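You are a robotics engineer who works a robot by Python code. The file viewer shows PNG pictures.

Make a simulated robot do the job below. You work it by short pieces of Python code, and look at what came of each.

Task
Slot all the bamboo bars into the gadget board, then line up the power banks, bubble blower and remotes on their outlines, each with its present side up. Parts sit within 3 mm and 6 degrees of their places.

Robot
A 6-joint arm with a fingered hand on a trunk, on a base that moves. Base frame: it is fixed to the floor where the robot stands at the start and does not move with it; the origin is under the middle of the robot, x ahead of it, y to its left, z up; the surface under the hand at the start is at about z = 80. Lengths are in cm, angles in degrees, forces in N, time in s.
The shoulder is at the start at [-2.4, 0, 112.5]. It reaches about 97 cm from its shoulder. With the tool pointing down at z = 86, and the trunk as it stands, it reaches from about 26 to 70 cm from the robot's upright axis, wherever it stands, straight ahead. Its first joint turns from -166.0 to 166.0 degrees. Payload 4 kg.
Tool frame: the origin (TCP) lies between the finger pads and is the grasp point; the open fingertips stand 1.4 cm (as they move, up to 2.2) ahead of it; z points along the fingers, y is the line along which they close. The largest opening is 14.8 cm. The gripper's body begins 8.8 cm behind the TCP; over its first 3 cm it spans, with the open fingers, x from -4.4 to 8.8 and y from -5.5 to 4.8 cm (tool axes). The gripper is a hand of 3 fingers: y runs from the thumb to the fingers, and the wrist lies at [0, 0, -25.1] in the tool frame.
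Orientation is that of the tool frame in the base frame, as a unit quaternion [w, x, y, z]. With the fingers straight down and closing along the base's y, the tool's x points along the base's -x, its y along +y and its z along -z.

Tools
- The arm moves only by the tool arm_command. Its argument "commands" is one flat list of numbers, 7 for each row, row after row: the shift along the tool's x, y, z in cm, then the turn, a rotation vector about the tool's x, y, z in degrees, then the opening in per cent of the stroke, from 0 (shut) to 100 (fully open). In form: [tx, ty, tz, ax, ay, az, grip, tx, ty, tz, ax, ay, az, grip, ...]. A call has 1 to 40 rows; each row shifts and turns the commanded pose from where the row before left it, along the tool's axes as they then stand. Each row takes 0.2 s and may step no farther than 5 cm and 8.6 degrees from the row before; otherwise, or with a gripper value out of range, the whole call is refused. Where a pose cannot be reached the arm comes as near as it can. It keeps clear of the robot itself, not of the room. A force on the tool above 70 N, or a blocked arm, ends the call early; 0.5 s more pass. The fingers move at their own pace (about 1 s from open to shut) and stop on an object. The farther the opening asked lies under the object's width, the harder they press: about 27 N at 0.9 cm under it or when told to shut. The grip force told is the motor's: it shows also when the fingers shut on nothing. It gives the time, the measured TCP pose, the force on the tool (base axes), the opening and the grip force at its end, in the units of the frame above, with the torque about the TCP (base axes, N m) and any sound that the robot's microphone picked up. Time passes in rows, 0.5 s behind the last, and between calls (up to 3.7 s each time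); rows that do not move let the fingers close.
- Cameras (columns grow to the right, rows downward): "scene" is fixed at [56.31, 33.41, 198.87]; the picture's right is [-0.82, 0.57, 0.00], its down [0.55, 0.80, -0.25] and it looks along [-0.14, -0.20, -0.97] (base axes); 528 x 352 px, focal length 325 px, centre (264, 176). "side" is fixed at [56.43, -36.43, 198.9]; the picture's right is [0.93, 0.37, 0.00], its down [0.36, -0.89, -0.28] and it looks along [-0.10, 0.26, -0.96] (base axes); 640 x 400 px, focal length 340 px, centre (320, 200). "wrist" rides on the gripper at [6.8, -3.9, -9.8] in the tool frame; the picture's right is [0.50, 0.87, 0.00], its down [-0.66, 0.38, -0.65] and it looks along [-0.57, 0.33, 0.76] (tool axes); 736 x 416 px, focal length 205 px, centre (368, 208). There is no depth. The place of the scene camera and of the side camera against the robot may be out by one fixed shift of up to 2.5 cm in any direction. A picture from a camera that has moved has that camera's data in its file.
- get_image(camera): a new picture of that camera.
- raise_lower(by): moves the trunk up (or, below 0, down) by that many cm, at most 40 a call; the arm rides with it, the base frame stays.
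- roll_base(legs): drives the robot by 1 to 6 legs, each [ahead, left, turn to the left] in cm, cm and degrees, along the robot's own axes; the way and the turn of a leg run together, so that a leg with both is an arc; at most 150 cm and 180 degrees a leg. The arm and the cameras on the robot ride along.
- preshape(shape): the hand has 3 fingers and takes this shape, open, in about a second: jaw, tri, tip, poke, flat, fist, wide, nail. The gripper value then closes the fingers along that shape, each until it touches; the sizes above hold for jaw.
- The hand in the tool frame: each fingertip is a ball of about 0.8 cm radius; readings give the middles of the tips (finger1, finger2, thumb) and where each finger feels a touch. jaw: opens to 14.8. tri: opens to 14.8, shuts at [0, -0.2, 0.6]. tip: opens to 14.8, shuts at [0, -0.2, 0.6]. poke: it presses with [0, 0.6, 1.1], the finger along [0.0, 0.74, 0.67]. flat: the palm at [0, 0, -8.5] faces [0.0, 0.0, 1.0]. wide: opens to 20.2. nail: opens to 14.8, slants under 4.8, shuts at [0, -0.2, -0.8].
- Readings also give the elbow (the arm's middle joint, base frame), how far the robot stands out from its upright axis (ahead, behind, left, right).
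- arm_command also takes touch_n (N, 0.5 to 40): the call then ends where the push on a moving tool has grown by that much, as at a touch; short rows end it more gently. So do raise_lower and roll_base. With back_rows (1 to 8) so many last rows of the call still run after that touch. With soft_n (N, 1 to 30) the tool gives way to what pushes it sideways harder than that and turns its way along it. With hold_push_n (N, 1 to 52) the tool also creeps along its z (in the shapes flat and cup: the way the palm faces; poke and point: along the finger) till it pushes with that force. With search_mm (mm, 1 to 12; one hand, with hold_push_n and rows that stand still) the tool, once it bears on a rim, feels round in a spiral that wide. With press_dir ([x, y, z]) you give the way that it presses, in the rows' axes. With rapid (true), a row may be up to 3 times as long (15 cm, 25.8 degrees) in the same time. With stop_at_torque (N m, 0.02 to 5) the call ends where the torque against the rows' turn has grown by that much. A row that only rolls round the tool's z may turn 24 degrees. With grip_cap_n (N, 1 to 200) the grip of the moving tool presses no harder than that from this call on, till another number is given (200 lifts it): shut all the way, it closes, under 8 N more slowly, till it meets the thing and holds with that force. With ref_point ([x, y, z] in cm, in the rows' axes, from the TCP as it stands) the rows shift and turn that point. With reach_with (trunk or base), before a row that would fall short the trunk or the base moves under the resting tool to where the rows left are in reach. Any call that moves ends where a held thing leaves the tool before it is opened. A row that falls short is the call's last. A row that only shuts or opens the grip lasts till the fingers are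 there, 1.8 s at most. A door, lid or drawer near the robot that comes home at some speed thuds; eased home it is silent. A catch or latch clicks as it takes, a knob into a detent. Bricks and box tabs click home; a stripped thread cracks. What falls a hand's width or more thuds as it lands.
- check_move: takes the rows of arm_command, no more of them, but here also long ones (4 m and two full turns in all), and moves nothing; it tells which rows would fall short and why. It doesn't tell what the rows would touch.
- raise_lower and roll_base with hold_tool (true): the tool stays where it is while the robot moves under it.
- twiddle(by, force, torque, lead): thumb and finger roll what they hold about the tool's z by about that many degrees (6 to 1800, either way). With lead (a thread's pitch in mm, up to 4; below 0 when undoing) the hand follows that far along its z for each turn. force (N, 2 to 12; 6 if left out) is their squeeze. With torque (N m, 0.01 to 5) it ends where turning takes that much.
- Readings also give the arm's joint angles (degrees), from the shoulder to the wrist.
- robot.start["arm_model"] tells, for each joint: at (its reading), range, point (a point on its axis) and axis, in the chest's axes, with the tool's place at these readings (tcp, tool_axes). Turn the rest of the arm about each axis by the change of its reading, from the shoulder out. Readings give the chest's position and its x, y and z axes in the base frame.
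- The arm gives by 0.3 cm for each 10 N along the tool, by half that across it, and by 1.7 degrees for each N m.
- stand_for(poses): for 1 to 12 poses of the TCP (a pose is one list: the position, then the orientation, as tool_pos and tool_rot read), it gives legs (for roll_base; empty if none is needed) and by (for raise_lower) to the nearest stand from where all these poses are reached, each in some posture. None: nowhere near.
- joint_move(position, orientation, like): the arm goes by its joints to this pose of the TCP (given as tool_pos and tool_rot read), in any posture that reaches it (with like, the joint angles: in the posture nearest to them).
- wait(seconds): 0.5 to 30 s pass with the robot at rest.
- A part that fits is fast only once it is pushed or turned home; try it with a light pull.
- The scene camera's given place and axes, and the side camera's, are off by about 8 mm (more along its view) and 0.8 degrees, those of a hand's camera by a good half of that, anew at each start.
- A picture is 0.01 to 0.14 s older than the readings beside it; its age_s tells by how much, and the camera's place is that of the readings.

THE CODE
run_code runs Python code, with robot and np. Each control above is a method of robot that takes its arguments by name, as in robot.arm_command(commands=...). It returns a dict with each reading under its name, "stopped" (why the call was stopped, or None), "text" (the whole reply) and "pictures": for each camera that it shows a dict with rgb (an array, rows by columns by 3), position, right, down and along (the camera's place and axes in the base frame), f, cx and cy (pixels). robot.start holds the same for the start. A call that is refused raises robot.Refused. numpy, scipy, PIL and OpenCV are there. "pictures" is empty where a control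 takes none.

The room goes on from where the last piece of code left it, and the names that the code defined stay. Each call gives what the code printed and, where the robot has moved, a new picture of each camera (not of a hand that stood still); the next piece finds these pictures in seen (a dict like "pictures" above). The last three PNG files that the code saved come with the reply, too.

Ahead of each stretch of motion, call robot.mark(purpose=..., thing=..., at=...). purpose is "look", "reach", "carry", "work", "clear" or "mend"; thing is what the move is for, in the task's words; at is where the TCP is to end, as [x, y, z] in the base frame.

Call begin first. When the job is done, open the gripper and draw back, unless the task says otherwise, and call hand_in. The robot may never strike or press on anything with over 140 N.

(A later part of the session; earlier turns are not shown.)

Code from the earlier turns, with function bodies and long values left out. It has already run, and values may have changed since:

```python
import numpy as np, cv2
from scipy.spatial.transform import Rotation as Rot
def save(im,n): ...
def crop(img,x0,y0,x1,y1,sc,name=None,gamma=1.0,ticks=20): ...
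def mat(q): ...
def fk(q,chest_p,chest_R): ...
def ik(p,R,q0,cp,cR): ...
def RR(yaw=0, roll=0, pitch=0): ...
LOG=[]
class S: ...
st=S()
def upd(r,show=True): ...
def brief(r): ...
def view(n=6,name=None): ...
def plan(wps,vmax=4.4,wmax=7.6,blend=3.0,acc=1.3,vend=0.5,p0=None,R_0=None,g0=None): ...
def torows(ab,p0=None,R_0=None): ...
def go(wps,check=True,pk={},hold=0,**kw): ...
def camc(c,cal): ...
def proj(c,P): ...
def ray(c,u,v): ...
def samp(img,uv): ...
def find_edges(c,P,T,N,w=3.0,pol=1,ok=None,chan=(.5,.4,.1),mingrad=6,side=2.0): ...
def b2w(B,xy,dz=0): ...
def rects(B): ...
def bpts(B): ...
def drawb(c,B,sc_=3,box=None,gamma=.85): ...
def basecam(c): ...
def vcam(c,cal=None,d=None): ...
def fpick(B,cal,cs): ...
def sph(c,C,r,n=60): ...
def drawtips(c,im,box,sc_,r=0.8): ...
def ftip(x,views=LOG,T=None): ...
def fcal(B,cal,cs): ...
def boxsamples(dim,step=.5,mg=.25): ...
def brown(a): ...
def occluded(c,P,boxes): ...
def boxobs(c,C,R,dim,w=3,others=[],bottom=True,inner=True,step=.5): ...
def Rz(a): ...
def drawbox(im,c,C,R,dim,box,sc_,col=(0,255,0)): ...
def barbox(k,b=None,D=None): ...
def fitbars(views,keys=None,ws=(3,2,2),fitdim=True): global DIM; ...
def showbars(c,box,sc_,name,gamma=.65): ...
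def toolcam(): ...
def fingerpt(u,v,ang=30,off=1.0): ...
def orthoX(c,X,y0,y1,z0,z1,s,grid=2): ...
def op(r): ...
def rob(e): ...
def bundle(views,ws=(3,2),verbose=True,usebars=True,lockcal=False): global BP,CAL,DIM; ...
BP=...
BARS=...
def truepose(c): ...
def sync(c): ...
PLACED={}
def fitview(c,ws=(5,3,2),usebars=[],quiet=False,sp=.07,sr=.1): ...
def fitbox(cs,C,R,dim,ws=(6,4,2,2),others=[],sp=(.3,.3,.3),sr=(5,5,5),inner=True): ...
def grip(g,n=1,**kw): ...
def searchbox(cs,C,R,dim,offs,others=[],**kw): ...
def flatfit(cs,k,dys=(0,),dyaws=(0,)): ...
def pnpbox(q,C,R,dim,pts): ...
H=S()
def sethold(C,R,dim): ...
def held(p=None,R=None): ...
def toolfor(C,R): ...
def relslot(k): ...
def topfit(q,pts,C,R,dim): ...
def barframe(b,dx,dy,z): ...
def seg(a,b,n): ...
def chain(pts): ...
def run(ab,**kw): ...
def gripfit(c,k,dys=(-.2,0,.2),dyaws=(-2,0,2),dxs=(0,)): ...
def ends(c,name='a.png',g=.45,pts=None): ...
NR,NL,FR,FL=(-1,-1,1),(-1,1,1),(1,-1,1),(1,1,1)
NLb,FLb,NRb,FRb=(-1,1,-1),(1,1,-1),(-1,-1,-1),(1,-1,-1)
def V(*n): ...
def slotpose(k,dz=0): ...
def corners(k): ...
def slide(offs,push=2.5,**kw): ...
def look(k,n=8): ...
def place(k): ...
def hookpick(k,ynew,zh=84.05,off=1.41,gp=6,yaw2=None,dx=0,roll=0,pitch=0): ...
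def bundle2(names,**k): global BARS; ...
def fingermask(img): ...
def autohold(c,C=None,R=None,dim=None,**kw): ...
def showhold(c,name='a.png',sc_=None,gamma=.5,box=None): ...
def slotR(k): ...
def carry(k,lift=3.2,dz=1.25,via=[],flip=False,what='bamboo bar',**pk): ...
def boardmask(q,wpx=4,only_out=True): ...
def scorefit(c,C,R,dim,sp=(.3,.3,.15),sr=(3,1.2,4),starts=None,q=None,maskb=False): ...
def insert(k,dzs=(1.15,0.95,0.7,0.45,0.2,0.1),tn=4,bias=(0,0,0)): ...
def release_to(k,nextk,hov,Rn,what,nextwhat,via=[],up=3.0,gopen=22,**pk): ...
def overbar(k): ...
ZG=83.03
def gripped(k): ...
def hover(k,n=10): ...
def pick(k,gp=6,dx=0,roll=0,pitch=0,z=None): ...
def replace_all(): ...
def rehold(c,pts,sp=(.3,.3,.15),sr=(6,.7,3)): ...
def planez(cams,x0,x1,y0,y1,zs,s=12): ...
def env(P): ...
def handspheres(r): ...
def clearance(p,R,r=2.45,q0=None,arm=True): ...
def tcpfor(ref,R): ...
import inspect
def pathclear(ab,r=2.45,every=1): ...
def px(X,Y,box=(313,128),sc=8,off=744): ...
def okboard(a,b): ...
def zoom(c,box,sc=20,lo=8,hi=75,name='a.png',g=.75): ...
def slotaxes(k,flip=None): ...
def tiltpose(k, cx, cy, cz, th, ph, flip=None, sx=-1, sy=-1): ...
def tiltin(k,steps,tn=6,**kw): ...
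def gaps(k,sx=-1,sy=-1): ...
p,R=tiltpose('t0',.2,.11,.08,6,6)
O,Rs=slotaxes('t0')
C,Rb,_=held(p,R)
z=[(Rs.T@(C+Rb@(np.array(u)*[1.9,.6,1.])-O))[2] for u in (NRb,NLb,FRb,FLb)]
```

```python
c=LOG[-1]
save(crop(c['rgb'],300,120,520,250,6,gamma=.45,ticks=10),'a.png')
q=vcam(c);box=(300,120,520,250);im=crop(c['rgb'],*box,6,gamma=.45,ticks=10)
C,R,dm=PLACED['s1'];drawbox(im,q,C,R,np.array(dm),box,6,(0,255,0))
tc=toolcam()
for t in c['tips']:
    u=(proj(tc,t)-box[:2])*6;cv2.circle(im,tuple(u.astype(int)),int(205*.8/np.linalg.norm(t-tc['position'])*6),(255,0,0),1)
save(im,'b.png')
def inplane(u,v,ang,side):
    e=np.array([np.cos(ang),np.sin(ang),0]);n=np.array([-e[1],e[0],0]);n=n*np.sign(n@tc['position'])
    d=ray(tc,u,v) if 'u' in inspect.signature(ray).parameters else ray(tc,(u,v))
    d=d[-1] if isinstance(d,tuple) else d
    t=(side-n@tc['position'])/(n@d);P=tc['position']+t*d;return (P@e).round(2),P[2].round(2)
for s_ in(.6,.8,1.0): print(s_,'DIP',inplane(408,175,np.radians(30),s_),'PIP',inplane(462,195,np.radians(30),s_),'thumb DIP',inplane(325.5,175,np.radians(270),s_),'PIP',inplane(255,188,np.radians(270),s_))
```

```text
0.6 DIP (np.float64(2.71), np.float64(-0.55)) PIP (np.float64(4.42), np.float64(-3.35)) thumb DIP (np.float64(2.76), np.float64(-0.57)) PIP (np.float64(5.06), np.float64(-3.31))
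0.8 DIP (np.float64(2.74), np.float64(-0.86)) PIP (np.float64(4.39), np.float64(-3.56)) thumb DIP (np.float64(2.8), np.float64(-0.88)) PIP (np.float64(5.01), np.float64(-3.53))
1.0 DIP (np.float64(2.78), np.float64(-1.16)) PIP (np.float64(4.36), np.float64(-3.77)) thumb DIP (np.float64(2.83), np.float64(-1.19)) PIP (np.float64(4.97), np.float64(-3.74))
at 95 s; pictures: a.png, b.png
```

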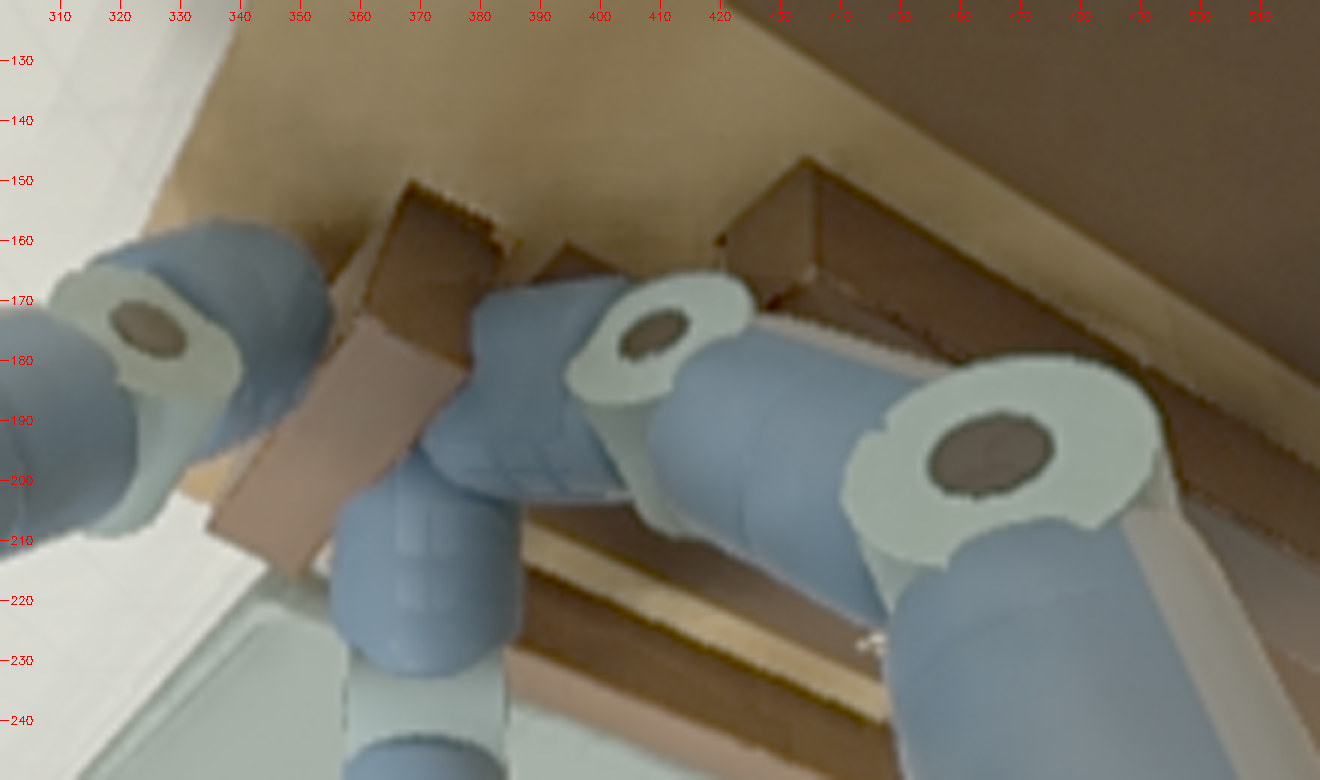

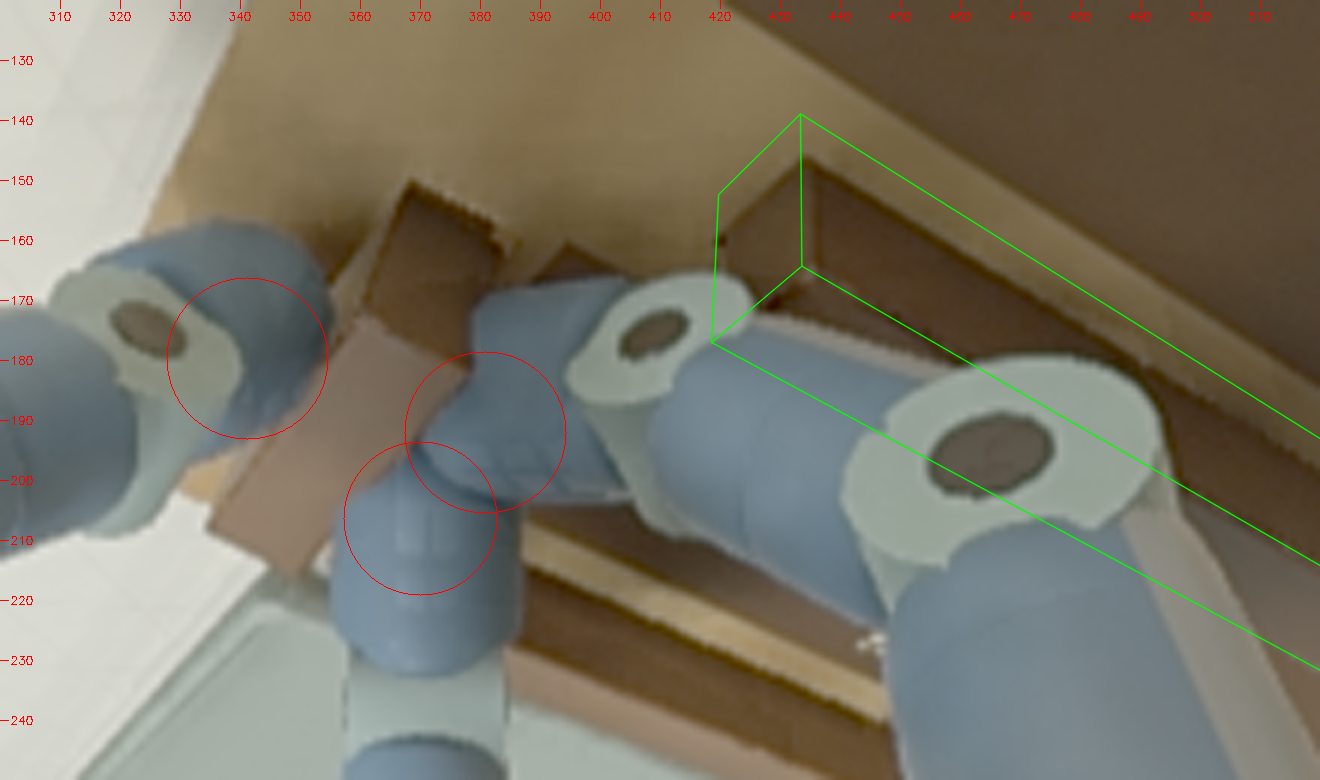

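```python
def fingerdist(p,R,tips,keys=None,verbose=False):
    out=[]
    for t,a in zip(tips,np.radians([30,150,270])):
        e=np.array([np.cos(a),np.sin(a),0]);n=np.array([-e[1],e[0],0]);r_=t@e
        dipr=np.interp(r_,[.85,1.7,2.45],[2.75,2.95,3.7]);pts=[np.array(t),e*dipr+[0,0,-.95],e*(dipr+1.8)+[0,0,-3.6]]
        S_=np.concatenate([np.linspace(pts[0],pts[1],12),np.linspace(pts[1],pts[2],12)]);W=p+S_@R.T
        best=(9,None)
        for k,(C,Rb,dm) in PLACED.items():
            L=np.abs((W-C)@Rb)-np.array(dm)/2;d=np.linalg.norm(np.clip(L,0,None),axis=1)
            if d.min()<best[0]: best=(round(float(d.min()),2),k,int(d.argmin()))
        out.append(best)
    return out
for v in LOG[-10:]:
    p,R=truepose(v);loc=R.T@(np.array([55.45,2.82,82.87])-p);e=np.array([.866,.5,0]);n=np.array([-.5,.866,0])
    print(v['name'],p.round(2),'corner r,n,z',np.round([loc@e,loc@n,loc[2]],2),fingerdist(p,R,v['tips']),v['tips'][0])
```

```text
overt0 [53.87  0.25 84.34] corner r,n,z [ 3.24 -0.03  0.84] [(1.7, 's1', 9), (2.93, 's0', 6), (4.31, 's1', 0)] [0.62 0.73 0.28]
int0 [53.79  0.34 83.83] corner r,n,z [3.11 0.16 0.28] [(1.17, 's1', 9), (2.61, 's0', 9), (4.34, 's1', 0)] [0.62 0.73 0.28]
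int0 [53.82  0.32 83.83] corner r,n,z [3.12 0.13 0.26] [(1.16, 's1', 9), (2.58, 's0', 8), (4.34, 's1', 0)] [0.62 0.73 0.28]
t0rim [53.84  0.34 83.78] corner r,n,z [3.09 0.12 0.22] [(1.1, 's1', 9), (2.56, 's0', 9), (4.31, 's1', 0)] [0.62 0.73 0.28]
int0 [53.89  0.37 83.76] corner r,n,z [3.03 0.11 0.24] [(1.09, 's1', 9), (2.56, 's0', 9), (4.25, 's1', 0)] [0.54 0.67 0.32]
t0rim2 [53.89  0.37 83.77] corner r,n,z [3.03 0.11 0.24] [(1.1, 's1', 9), (2.57, 's0', 9), (4.25, 's1', 0)] [0.54 0.67 0.32]
int0 [53.87  0.36 83.79] corner r,n,z [3.06 0.08 0.21] [(1.08, 's1', 10), (2.57, 's0', 9), (4.27, 's1', 0)] [0.54 0.67 0.32]
int0 [53.69  0.55 83.99] corner r,n,z [3.07 0.25 0.23] [(1.13, 's1', 9), (3.11, 's0', 7), (4.33, 's1', 0)] [0.54 0.67 0.32]
int0 [53.59  0.5  83.94] corner r,n,z [3.13 0.18 0.35] [(1.22, 's1', 9), (3.17, 's0', 6), (4.37, 's1', 0)] [0.75 0.7  0.3 ]
int0 [53.7   0.51 83.92] corner r,n,z [3.07 0.21 0.22] [(1.13, 's1', 10), (3.07, 's0', 7), (4.37, 's1', 0)] [0.59 0.58 0.25]
at 95 s; pictures: none, as the robot has not moved
```

```python
tips=LOG[-1]['tips']
def czfor(k,cx,cy,th,ph,lim=1.17):
    for cz in np.arange(-.7,.2,.01):
        p,R=tiltpose(k,cx,cy,cz,th,ph)
        if min(d[0] for d in fingerdist(p,R,tips))>=lim and min((p+R@t)[2] for t in tips)>82.85: return round(cz,2),p,R
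O,Rs=slotaxes('t0');steps=[]
for cx,cy,th,ph in[(.07,.03,4,4),(.03,.04,2,4.5),(.02,.04,0,4.5),(.02,.04,-2.5,4.5),(.02,.045,-4.5,4)]:
    cz,p,R=czfor('t0',cx,cy,th,ph);C,Rb,_=held(p,R)
    print(th,ph,cz,[(Rs.T@(C+Rb@(np.array(u)*[1.9,.6,1.])-O)).round(2).tolist() for u in (NRb,NLb,FRb,FLb)],fingerdist(p,R,tips),[round((p+R@t)[2],2) for t in tips])
    steps.append((cx,cy,cz+.06,th,ph,1))
steps[1]=steps[1][:5]+(2,);steps[2]=steps[2][:5]+(2,)
c=tiltin('t0',steps,tn=6);gaps('t0')
```

```text
4 4 -0.04 [[-1.88, -0.62, -0.04], [-1.88, 0.58, 0.04], [1.91, -0.64, 0.22], [1.91, 0.56, 0.31]] [(1.17, 's1', 9), (3.02, 's0', 8), (4.36, 's1', 0)] [np.float64(83.48), np.float64(83.84), np.float64(83.34)]
2 4.5 -0.1 [[-1.92, -0.61, -0.1], [-1.92, 0.59, -0.01], [1.88, -0.62, 0.03], [1.88, 0.58, 0.13]] [(1.17, 's1', 9), (2.87, 's0', 8), (4.36, 's1', 0)] [np.float64(83.41), np.float64(83.73), np.float64(83.23)]
0 4.5 -0.15 [[-1.93, -0.61, -0.15], [-1.93, 0.59, -0.06], [1.87, -0.61, -0.15], [1.87, 0.59, -0.06]] [(1.17, 's1', 10), (2.69, 's0', 9), (4.38, 's1', 0)] [np.float64(83.33), np.float64(83.61), np.float64(83.13)]
-2.5 4.5 -0.21 [[-1.93, -0.61, -0.21], [-1.93, 0.59, -0.12], [1.87, -0.6, -0.38], [1.87, 0.6, -0.28]] [(1.17, 's1', 10), (2.45, 's0', 10), (4.42, 's1', 0)] [np.float64(83.24), np.float64(83.46), np.float64(83.0)]
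-4.5 4 -0.23 [[-1.93, -0.6, -0.23], [-1.93, 0.59, -0.15], [1.86, -0.58, -0.53], [1.86, 0.61, -0.44]] [(1.17, 's1', 10), (2.25, 's0', 10), (4.43, 's1', 0)] [np.float64(83.17), np.float64(83.35), np.float64(82.93)]
t 97.0 stop None | p [54.04, 0.63, 83.56] rv [ -7.7  -5.9 -90.5] F [-0.6, 1.7, 2.0] M [-0.01, 0.03, -0.01] gap 1.73 gf 7.7
    {'fingertips': [[0.67, 0.61, 0.27], [-0.61, 0.56, 0.33], [-0.07, -1.68, 0.49]], 'touch': [[0.48, 0.27, 0.28], [-0.44, 0.19, 0.31], [-0.04, -1.2, 0.51]], 'joint angles': [6.5, 38.9, 0.0, 101.4, -14.4, 33.3, 6.3], "joints allow a turn about the tool's z of": [160.0, -180.0], 'robot x, y, heading': [6.33, 9.77, 0.0], 'chest position': [0.64, 10.14, 112.89]}
    rows 7 err [ 0.31  0.4  -0.02]
   view n 73 med 0.24 d [-0.2  -0.22  0.03 -0.17 -0.04  0.05]
   pose [53.83  0.34 83.53] [ -7.85  -6.01 -90.35]
   bar in slot axes [-0.05  0.04  0.46] [4.3 4.1 0.3]
   tips z [83.15, 83.29, 83.09]
   corners (x,y,z in slot; walls at 1.95, .65) [[-2.02, -0.5, -0.23], [-2.02, 0.7, -0.14], [1.77, -0.47, -0.5], [1.77, 0.72, -0.41]]
at 97 s; pictures: scene, wrist, side, a.png
```

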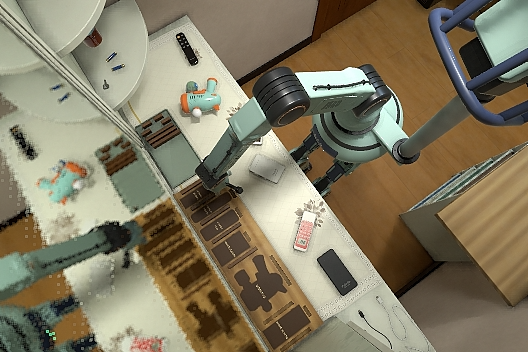

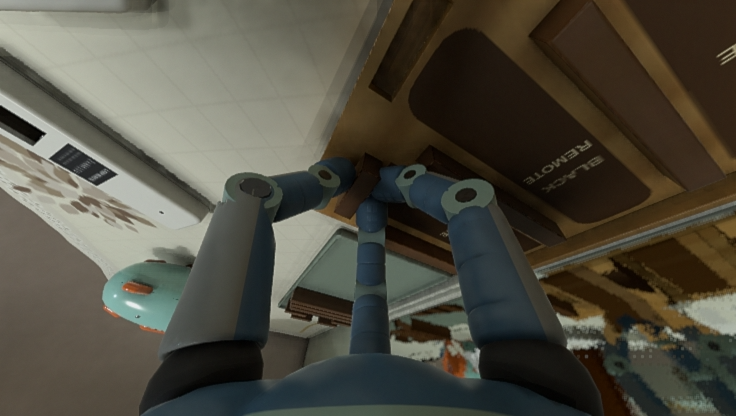

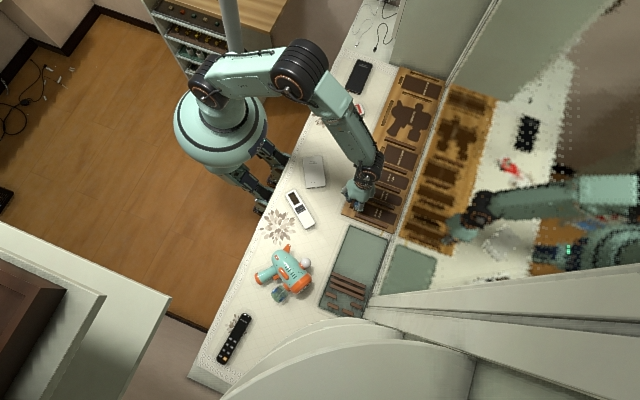

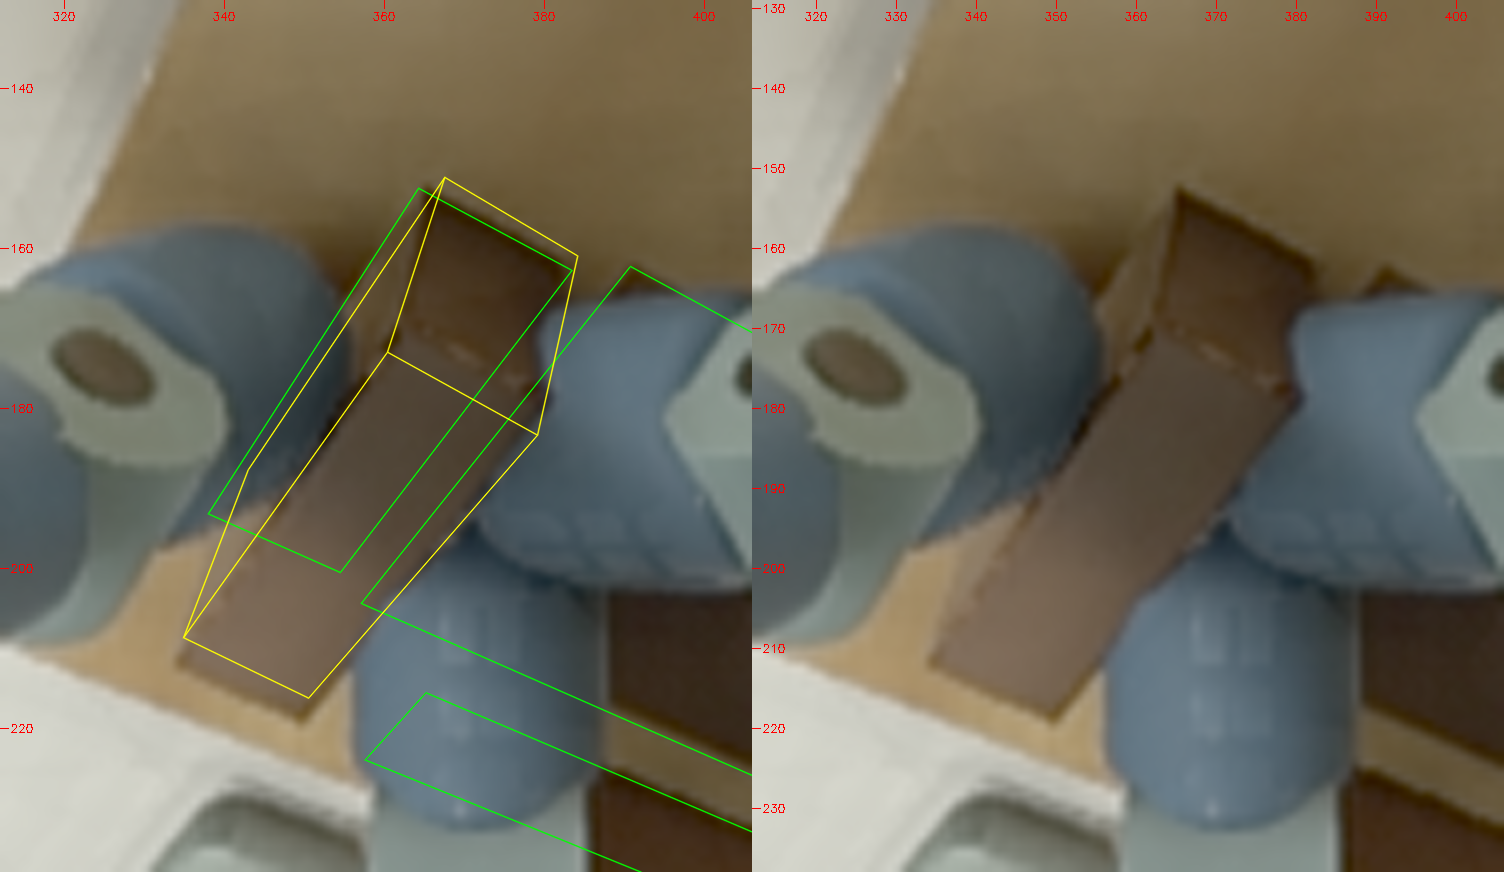

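```python
H0=(H.t.copy(),H.R.copy())
def px2(X,Y): return (312+(X-752)/8,129+Y/8)
rehold(c,[(NR,px2(1157,335)),(NL,px2(1302,405)),(FR,px2(928,662)),(FL,px2(1056,723))],sp=(.25,.08,.12),sr=(4,10,2))
relslot('t0');gaps('t0');showhold(c)
C,R,dim=held();C2,R2=scorefit(c,C,R,dim,sp=(.1,.08,.08),sr=(3,4,2),starts=[(0,0,0,0,0,0)],maskb=False)
O,Rs=slotaxes('t0');print(Rot.from_matrix(Rs.T@R2).as_rotvec(degrees=True).round(1),[(Rs.T@(C2+R2@(np.array(u)*[1.9,.6,1.])-O)).round(2).tolist() for u in (NRb,NLb,FRb,FLb)])
```

```text
pnp [ 0.14 -0.01  0.01 -2.79 -8.78 -0.85] res [-0.1 -0.5  0.1  0.5  0.1  0.3  0.1 -0.3] tips in bar [[-1.19, 1.11, 0.9], [0.09, 1.07, 0.94], [-0.42, -1.18, 0.84]]
   bar in slot axes [0.09 0.02 0.46] [ 1.5 -4.7 -0.8]
   corners (x,y,z in slot; walls at 1.95, .65) [[-1.73, -0.52, -0.5], [-1.72, 0.68, -0.47], [2.05, -0.58, -0.19], [2.07, 0.62, -0.16]]
   scorefit [-0.01 -0.02  0.03  1.43  0.06  0.42] score 0.654
[ 2.9 -4.6 -0.3] [[-1.74, -0.53, -0.49], [-1.74, 0.67, -0.43], [2.04, -0.56, -0.18], [2.05, 0.64, -0.12]]
at 97 s; pictures: a.png
```

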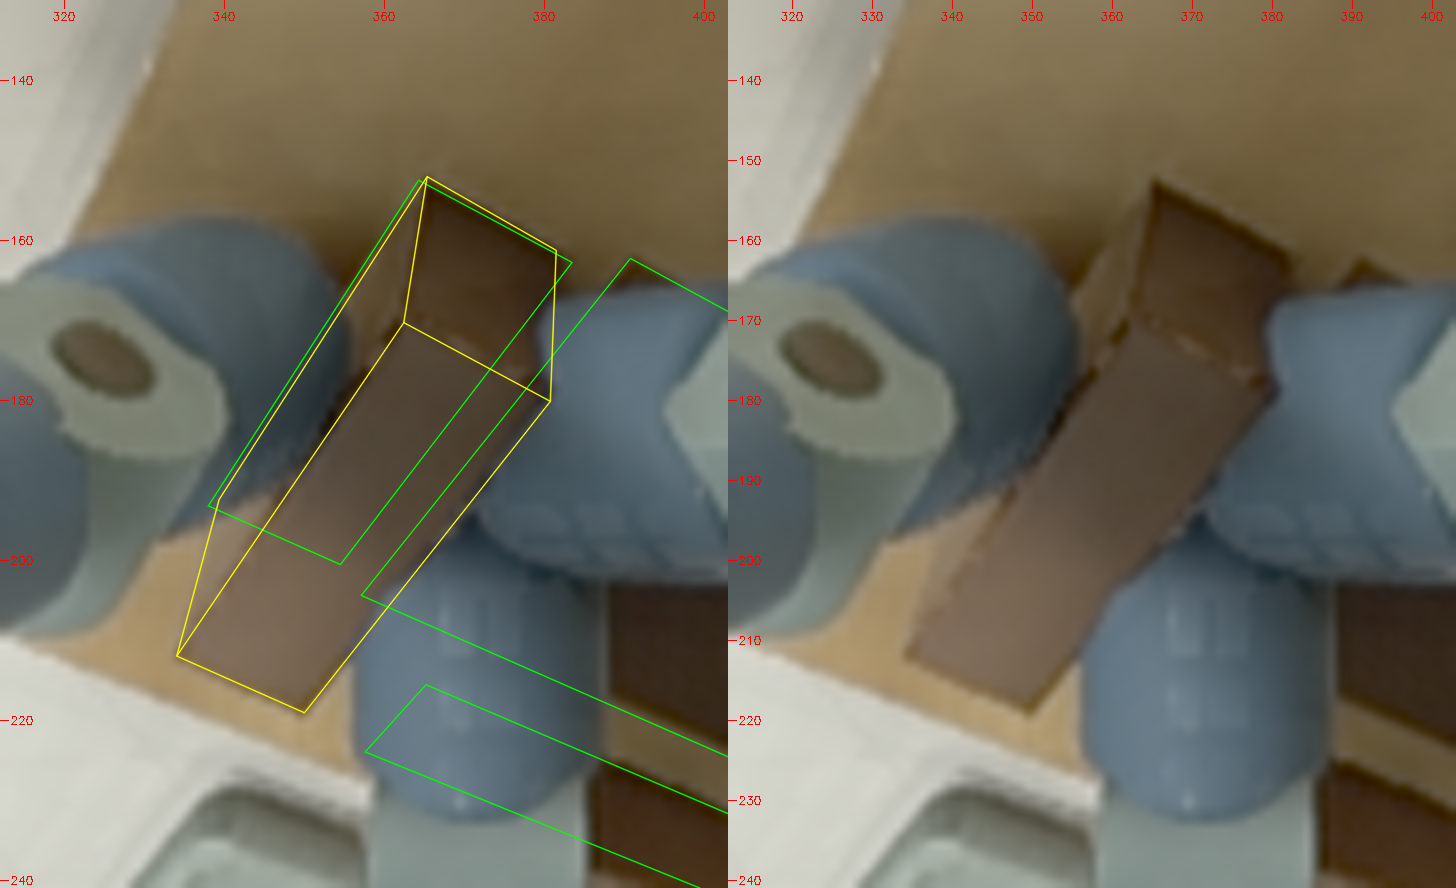

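```python
q=vcam(c);d=C2-q['position'];d/=np.linalg.norm(d);sethold(C2-d*.12,R2,dim);gaps('t0')
for s_ in[(.02,.06,-.37,4.3,2.5),(.0,.05,-.40,2,2),(.02,.05,-.42,0,1.5)]:
    p,R=tiltpose('t0',*s_);print((p-st.p).round(2),fingerdist(p,R,tips),[round((p+R@t)[2],2) for t in tips])
c=tiltin('t0',[(.01,.06,-.37,4.3,2.5,1),(-.01,.05,-.40,2,2,1),(.02,.05,-.42,0,1.5,1)],tn=6);gaps('t0')
```

```text
corners (x,y,z in slot; walls at 1.95, .65) [[-1.82, -0.56, -0.4], [-1.82, 0.64, -0.34], [1.97, -0.59, -0.09], [1.97, 0.61, -0.03]]
[-0.01  0.1   0.01] [(1.1, 's1', 9), (2.39, 's0', 11), (4.25, 's1', 0)] [np.float64(83.2), np.float64(83.37), np.float64(82.96)]
[-0.    0.03 -0.08] [(1.11, 's1', 9), (2.16, 's0', 11), (4.27, 's1', 0)] [np.float64(83.12), np.float64(83.25), np.float64(82.88)]
[ 0.02 -0.06 -0.16] [(1.12, 's1', 9), (1.95, 's0', 11), (4.31, 's1', 0)] [np.float64(83.06), np.float64(83.14), np.float64(82.81)]
t 98.0 stop None | p [54.0, 0.23, 83.35] rv [ -5.1  -1.  -90. ] F [-0.5, -0.3, 0.2] M [-0.01, 0.01, -0.03] gap 1.73 gf 8.0
    {'fingertips': [[0.67, 0.61, 0.27], [-0.61, 0.56, 0.33], [-0.07, -1.68, 0.49]], 'touch': [[0.5, 0.2, 0.39], [-0.35, 0.27, 0.31], [-0.07, -1.19, 0.44]], 'joint angles': [8.9, 39.7, 0.0, 99.7, -5.4, 35.0, -4.3], "joints allow a turn about the tool's z of": [170.0, -160.0], 'robot x, y, heading': [6.33, 9.77, 0.0], 'chest position': [0.67, 10.1, 112.89]}
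    rows 3 err [ 0.15 -0.05 -0.02]
   view n 74 med 0.13 d [-0.23 -0.11 -0.   -0.04 -0.01 -0.02]
   pose [53.79  0.17 83.34] [ -5.12  -1.12 -89.89]
   bar in slot axes [ 0.07 -0.09  0.35] [1.5 0.2 0. ]
   tips z [83.0, 83.03, 82.93]
   corners (x,y,z in slot; walls at 1.95, .65) [[-1.83, -0.66, -0.44], [-1.83, 0.54, -0.41], [1.97, -0.66, -0.46], [1.97, 0.54, -0.43]]
at 98 s; pictures: scene, wrist, side, a.png
```

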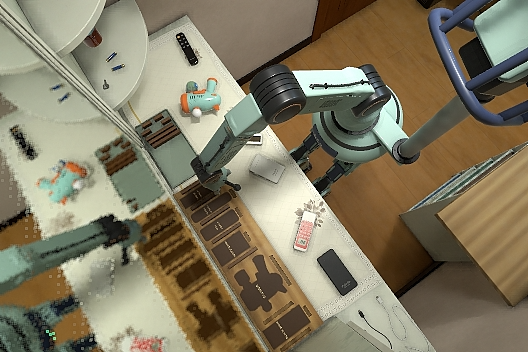

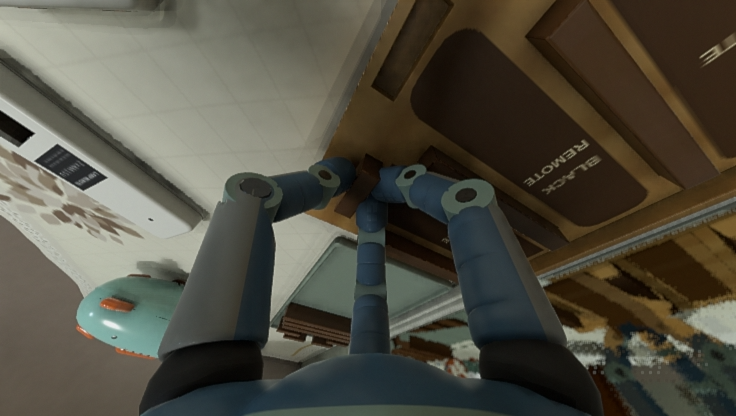

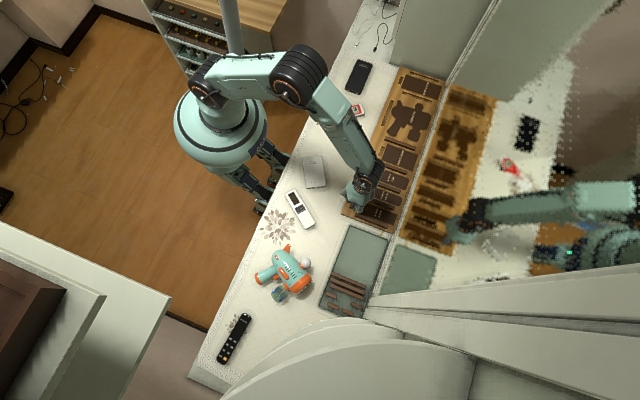

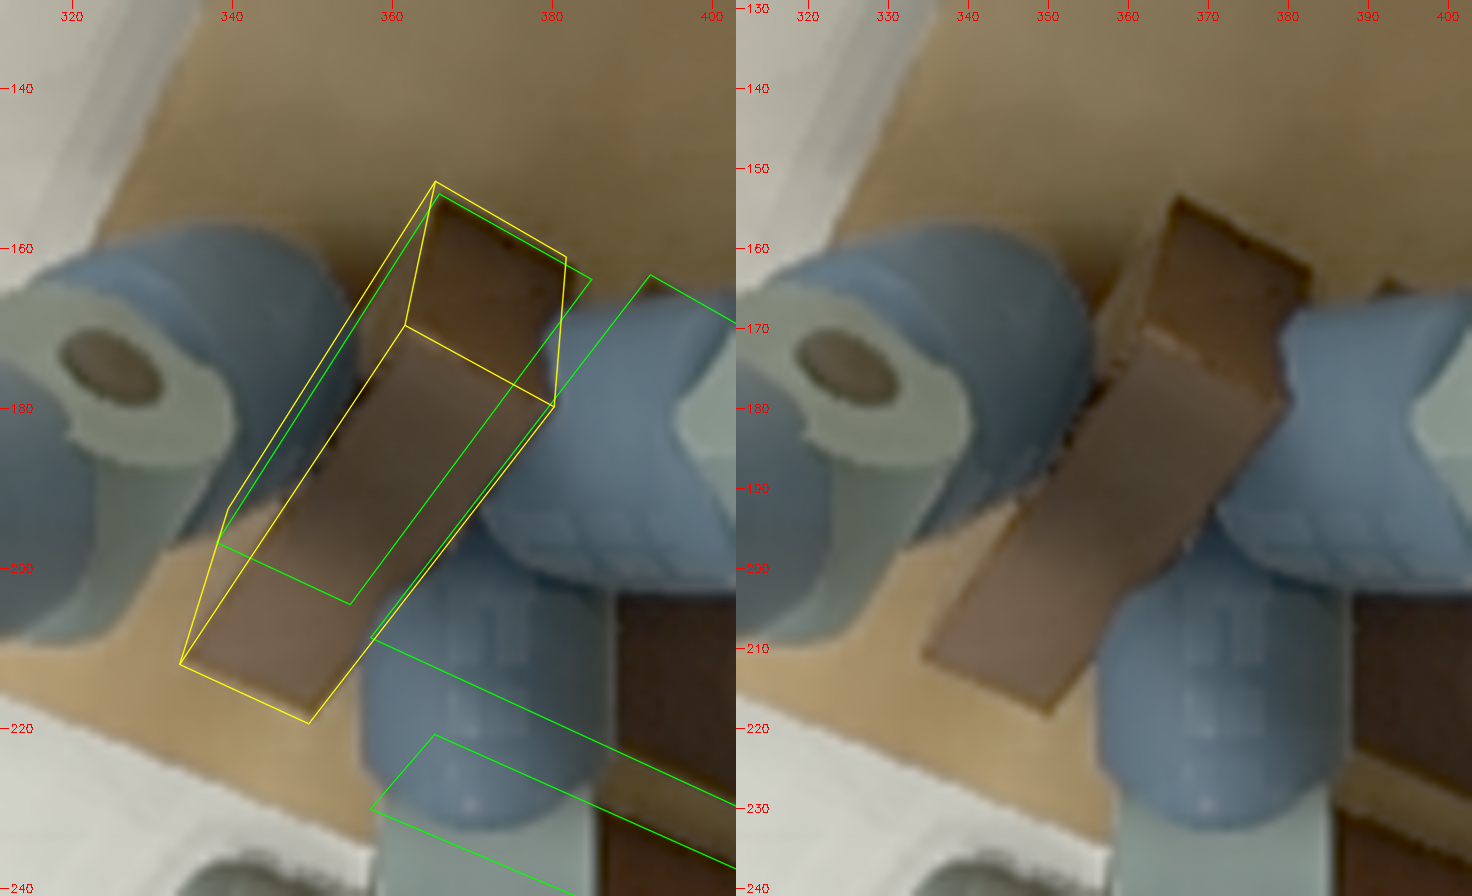

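```python
def handspheres(r):
    S_=[]
    dip=np.interp(r,[.85,1.7,2.45,5.9,8.2],[2.75,2.95,3.7,6.8,8.1]);pip=np.interp(r,[.85,1.7,2.45,5.9,8.2],[4.4,4.9,5.3,6.9,6.9])
    for a in np.radians([30,150,270]):
        e=np.array([np.cos(a),np.sin(a),0])
        pts=[(r+.12,.65,.97),(dip,-.95,1.12),(pip,-3.7,1.38),(3.8,-9,1.4)]
        for i in range(3):
            for t in(0,.25,.5,.75):
                q=np.array(pts[i])*(1-t)+np.array(pts[i+1])*t;S_.append(np.r_[e*q[0]+[0,0,q[1]],q[2]])
    for a in np.radians(np.arange(0,360,30)):
        for z,rr in((-10,3.6),(-12.5,3.4),(-15,2.4),(-17.5,2.6),(-20,2.6)): S_.append([rr*np.cos(a),rr*np.sin(a),z,1.3])
    S_.append([7.3,-4.1,-10.5,1.6]);return np.array(S_)
def release_to(k,nextk,hov,Rn,what,nextwhat,via=[],up=3.0,gopen=22,rise=.05,gend=22,**pk):
    robot.mark(purpose='clear',thing=what,at=[float(x) for x in (st.p+[0,0,up]).round(1)])
    ab=[(st.p+[0,0,rise],st.R,gopen)];ab+=seg(ab[0],(st.p+[0,0,1.0],st.R,gopen),1)
    ab+=plan([(st.p+[0,0,up],None,gopen)]+via+[(hov+[0,0,1.7],Rn,gend),(hov,Rn,gend)],p0=ab[-1][0],R_0=st.R,g0=gopen,**dict(dict(blend=1.8),**pk))
    ab.append(ab[-1])
    t=robot.check_move(commands=torows(ab))['text']
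    if not t.startswith('every row'): print(t);raise RuntimeError
    print('   path',pathclear(ab))
    place(k)
    r=run(ab[:1])
    st.p,st.R=ab[0][0],ab[0][1]
    robot.mark(purpose='reach',thing=nextwhat,at=[float(x) for x in np.round(hov,1)])
    return run(ab[1:])
b=BARS['L6'];Rn=RR(b[2],0,3);hov=barframe(b,-1.5,1.66,84.9)
print(clearance(hov,Rn)[0],clearance(barframe([b[0],-22,0],-1.5,.5,83.1),RR(0,-8,3))[0])
# one flowing call, as before
def release_to(k,nextk,hov,Rn,what,nextwhat,via=[],up=3.0,gopen=22,rise=.05,gend=22,**pk):
    ab=[(st.p+[0,0,rise],st.R,gopen)];ab+=seg(ab[0],(st.p+[0,0,1.0],st.R,gopen),1)
    ab+=plan([(st.p+[0,0,up],None,gopen)]+via+[(hov+[0,0,1.7],Rn,gend),(hov,Rn,gend)],p0=ab[-1][0],R_0=st.R,g0=gopen,**dict(dict(blend=1.8),**pk))
    ab.append(ab[-1])
    t=robot.check_move(commands=torows(ab))['text']
    if not t.startswith('every row'): print(t);raise RuntimeError
    w=pathclear(ab[2:]);print('   path',w)
    assert all(v[0]>-.05 for v in w.values())
    robot.mark(purpose='clear',thing=what,at=[float(x) for x in (st.p+[0,0,up]).round(1)])
    if k: place(k)
    robot.mark(purpose='reach',thing=nextwhat,at=[float(x) for x in np.round(hov,1)])
    return run(ab)
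ab0=[(st.p+[0,0,.08],st.R,13),(st.p+[0,0,.15],st.R,13)]
robot.mark(purpose='clear',thing='short bamboo bar',at=[53.8,.2,86.3])
run(ab0);st.p,st.R=ab0[-1][:2]
r=release_to('t0','L6',hov,Rn,'short bamboo bar','bamboo bar',gopen=13,rise=.4)
c=overbar('L6');flatfit([vcam(c)],'L7')
```

```text
{'mirror': (5.5, 'hand')} {'mirror': (5.6, 'hand')}
t 98.9 stop None | p [53.93, 0.27, 83.54] rv [ -5.   -1.1 -90. ] F [-0.3, -1.2, 2.0] M [0.07, -0.04, -0.04] gap 2.0 gf 0.0
    {'fingertips': [[1.33, 0.83, 0.52], [-1.74, 0.89, 0.64], [-0.02, -1.9, 0.57]], 'touch': [[2.66, 1.58, 0.09], None, [-0.03, -1.13, 0.55]], 'joint angles': [8.9, 39.4, 0.0, 99.8, -5.3, 35.1, -4.4], "joints allow a turn about the tool's z of": [170.0, -160.0], 'robot x, y, heading': [6.33, 9.77, 0.0], 'chest position': [0.65, 10.09, 112.89]}
    rows 2 err [0.14 0.1  0.05]
   path {'mirror': (5.6, 'hand', 13)}
t 103.2 stop None | p [59.93, -23.67, 84.79] rv [ 0.1 -2.6 -0.5] F [-0.3, 0.1, 0.1] M [-0.03, 0.06, 0.05] gap 2.92 gf 0.1
    {'fingertips': [[2.12, 1.16, 0.68], [-2.06, 1.18, 0.62], [-0.07, -2.42, 0.59]], 'joint angles': [31.6, 54.7, 0.0, 65.3, 7.0, 51.4, -125.2], "joints allow a turn about the tool's z of": [290.0, -40.0], 'robot x, y, heading': [6.33, 9.77, 0.0], 'chest position': [0.67, 10.12, 112.89]}
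    rows 19 err [ 0.15  0.27 -0.11]
   view n 202 med 0.31 d [ 0.02 -0.08 -0.1   0.01 -0.09  0.25]
   pose [ 59.9  -23.74  84.69] [ 0.12 -2.77 -0.16]
   L6 [ 61.27 -25.59   0.18] (52, 0.10172209206994093)
[[57.82, -22.58, 83.91], [61.99, -22.57, 84.17], [59.99, -26.16, 84.1]]
   L7 [ 61.72 -27.55   0.23] (56, 0.23305186492558988)
at 103 s; pictures: scene, wrist, side, a.png
```

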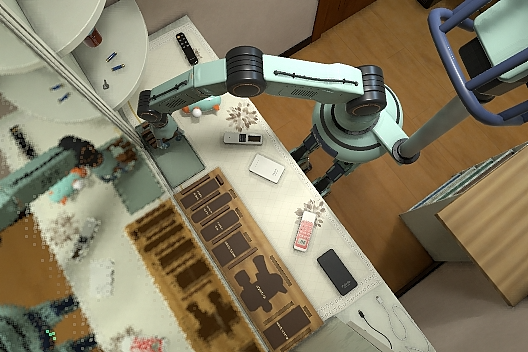

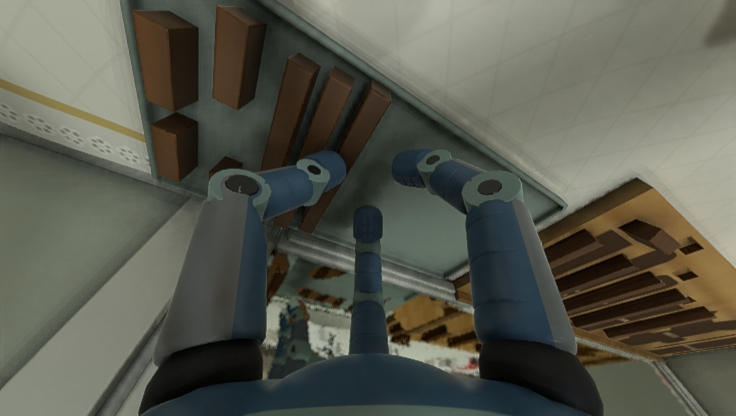

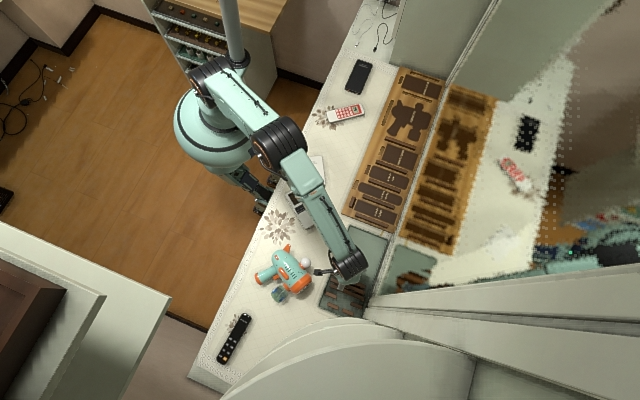

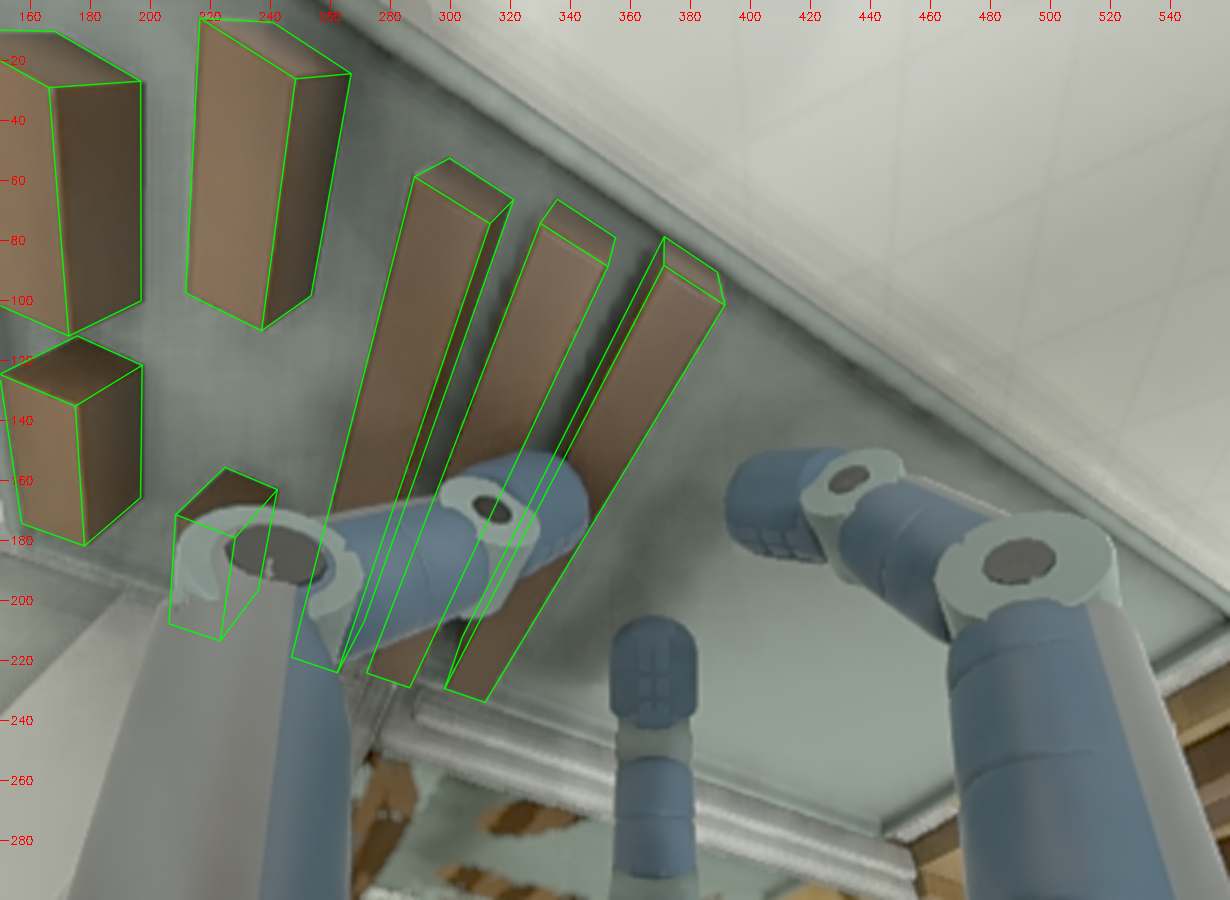

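```python
def hookpick2(k,ynew,zh,off,dx0=0,dx=0,roll=0,pitch=0,pitch0=None,roll0=0,z=None,gp=6,yaw2=0,tn=6):
    b=BARS[k];b2=[b[0],ynew,yaw2];pitch0=pitch if pitch0 is None else pitch0;z=z or ZG
    R1=RR(b[2],roll0,pitch0);R2=RR(yaw2,roll0,pitch0);R3=RR(yaw2,roll,pitch);Rm=RR(yaw2,(roll+roll0)/2,(pitch+pitch0)/2)
    n=int(np.ceil(abs(ynew-b[1])/.55));oy=.5+.6*np.sin(np.radians(roll));ox=-.6*np.sin(np.radians(pitch));ox0=-.6*np.sin(np.radians(pitch0))
    ab=chain([(barframe(b,dx0+ox0,off,zh+.3),R1,22,2),(barframe(b,dx0+ox0,off,zh),R1,22,1),(None,None,22,1),(barframe(b2,dx0+ox0,off,zh),R2,22,n),(None,None,22,1),
          (barframe(b2,(dx+dx0)/2+ox,oy+.3,zh-.12),Rm,22,1),(barframe(b2,dx+ox,oy+.15,z),R3,22,2),(barframe(b2,dx+ox,oy,z),None,22,1),(None,None,gp,1)])
    r=run(ab,touch_n=tn,grip_cap_n=8)
    if r['stopped'] is None: BARS[k]=b2
    return r
q=vcam(c);box=(600,190,720,290);im=crop(c['rgb'],*box,8,gamma=.6);drawbox(im,q,PLACED['t0'][0],PLACED['t0'][1],np.array(PLACED['t0'][2]),box,8,(0,255,0));save(im,'b.png')
robot.mark(purpose='reach',thing='bamboo bar',at=[59.8,-21.9,83.1])
r=hookpick2('L6',-22.3,84.14,1.68,dx0=0,dx=-1.5,roll=-6.5,pitch=3,z=83.09)
if r['stopped'] is None: c=gripped('L6')
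```

```text
t 108.0 stop None | p [59.69, -21.85, 83.28] rv [ 6.4 -3.2 -0.2] F [-0.5, 0.8, 0.2] M [-0.01, 0.01, 0.01] gap 1.89 gf 6.6
    {'fingertips': [[1.21, 0.78, 0.55], [-1.55, 0.93, 0.39], [-0.06, -1.9, 0.58]], 'touch': [[1.14, -0.05, 0.49], None, [-0.01, -1.11, 0.72]], 'joint angles': [32.4, 56.7, 0.0, 64.5, 13.9, 53.9, -130.3], "joints allow a turn about the tool's z of": [300.0, -40.0], 'robot x, y, heading': [6.33, 9.77, 0.0], 'chest position': [0.67, 10.11, 112.89]}
    rows 16 err [-0.05  0.02  0.19]
   view n 254 med 0.37 d [ 0.   -0.1  -0.08 -0.08 -0.28  0.1 ]
   pose [ 59.75 -21.95  83.16] [ 6.3  -3.56 -0.02]
   scorefit [-0.25 -0.25 -0.05  0.66  0.06  1.2 ] score 0.718
   bar [ 61.07 -22.4   81.85] [0.7 0.1 1.2] tips in bar [[-2.46, 1.36, 0.76], [0.28, 1.42, 1.1], [-1.24, -1.34, 0.54]]
at 108 s; pictures: scene, wrist, side, b.png, a.png
```

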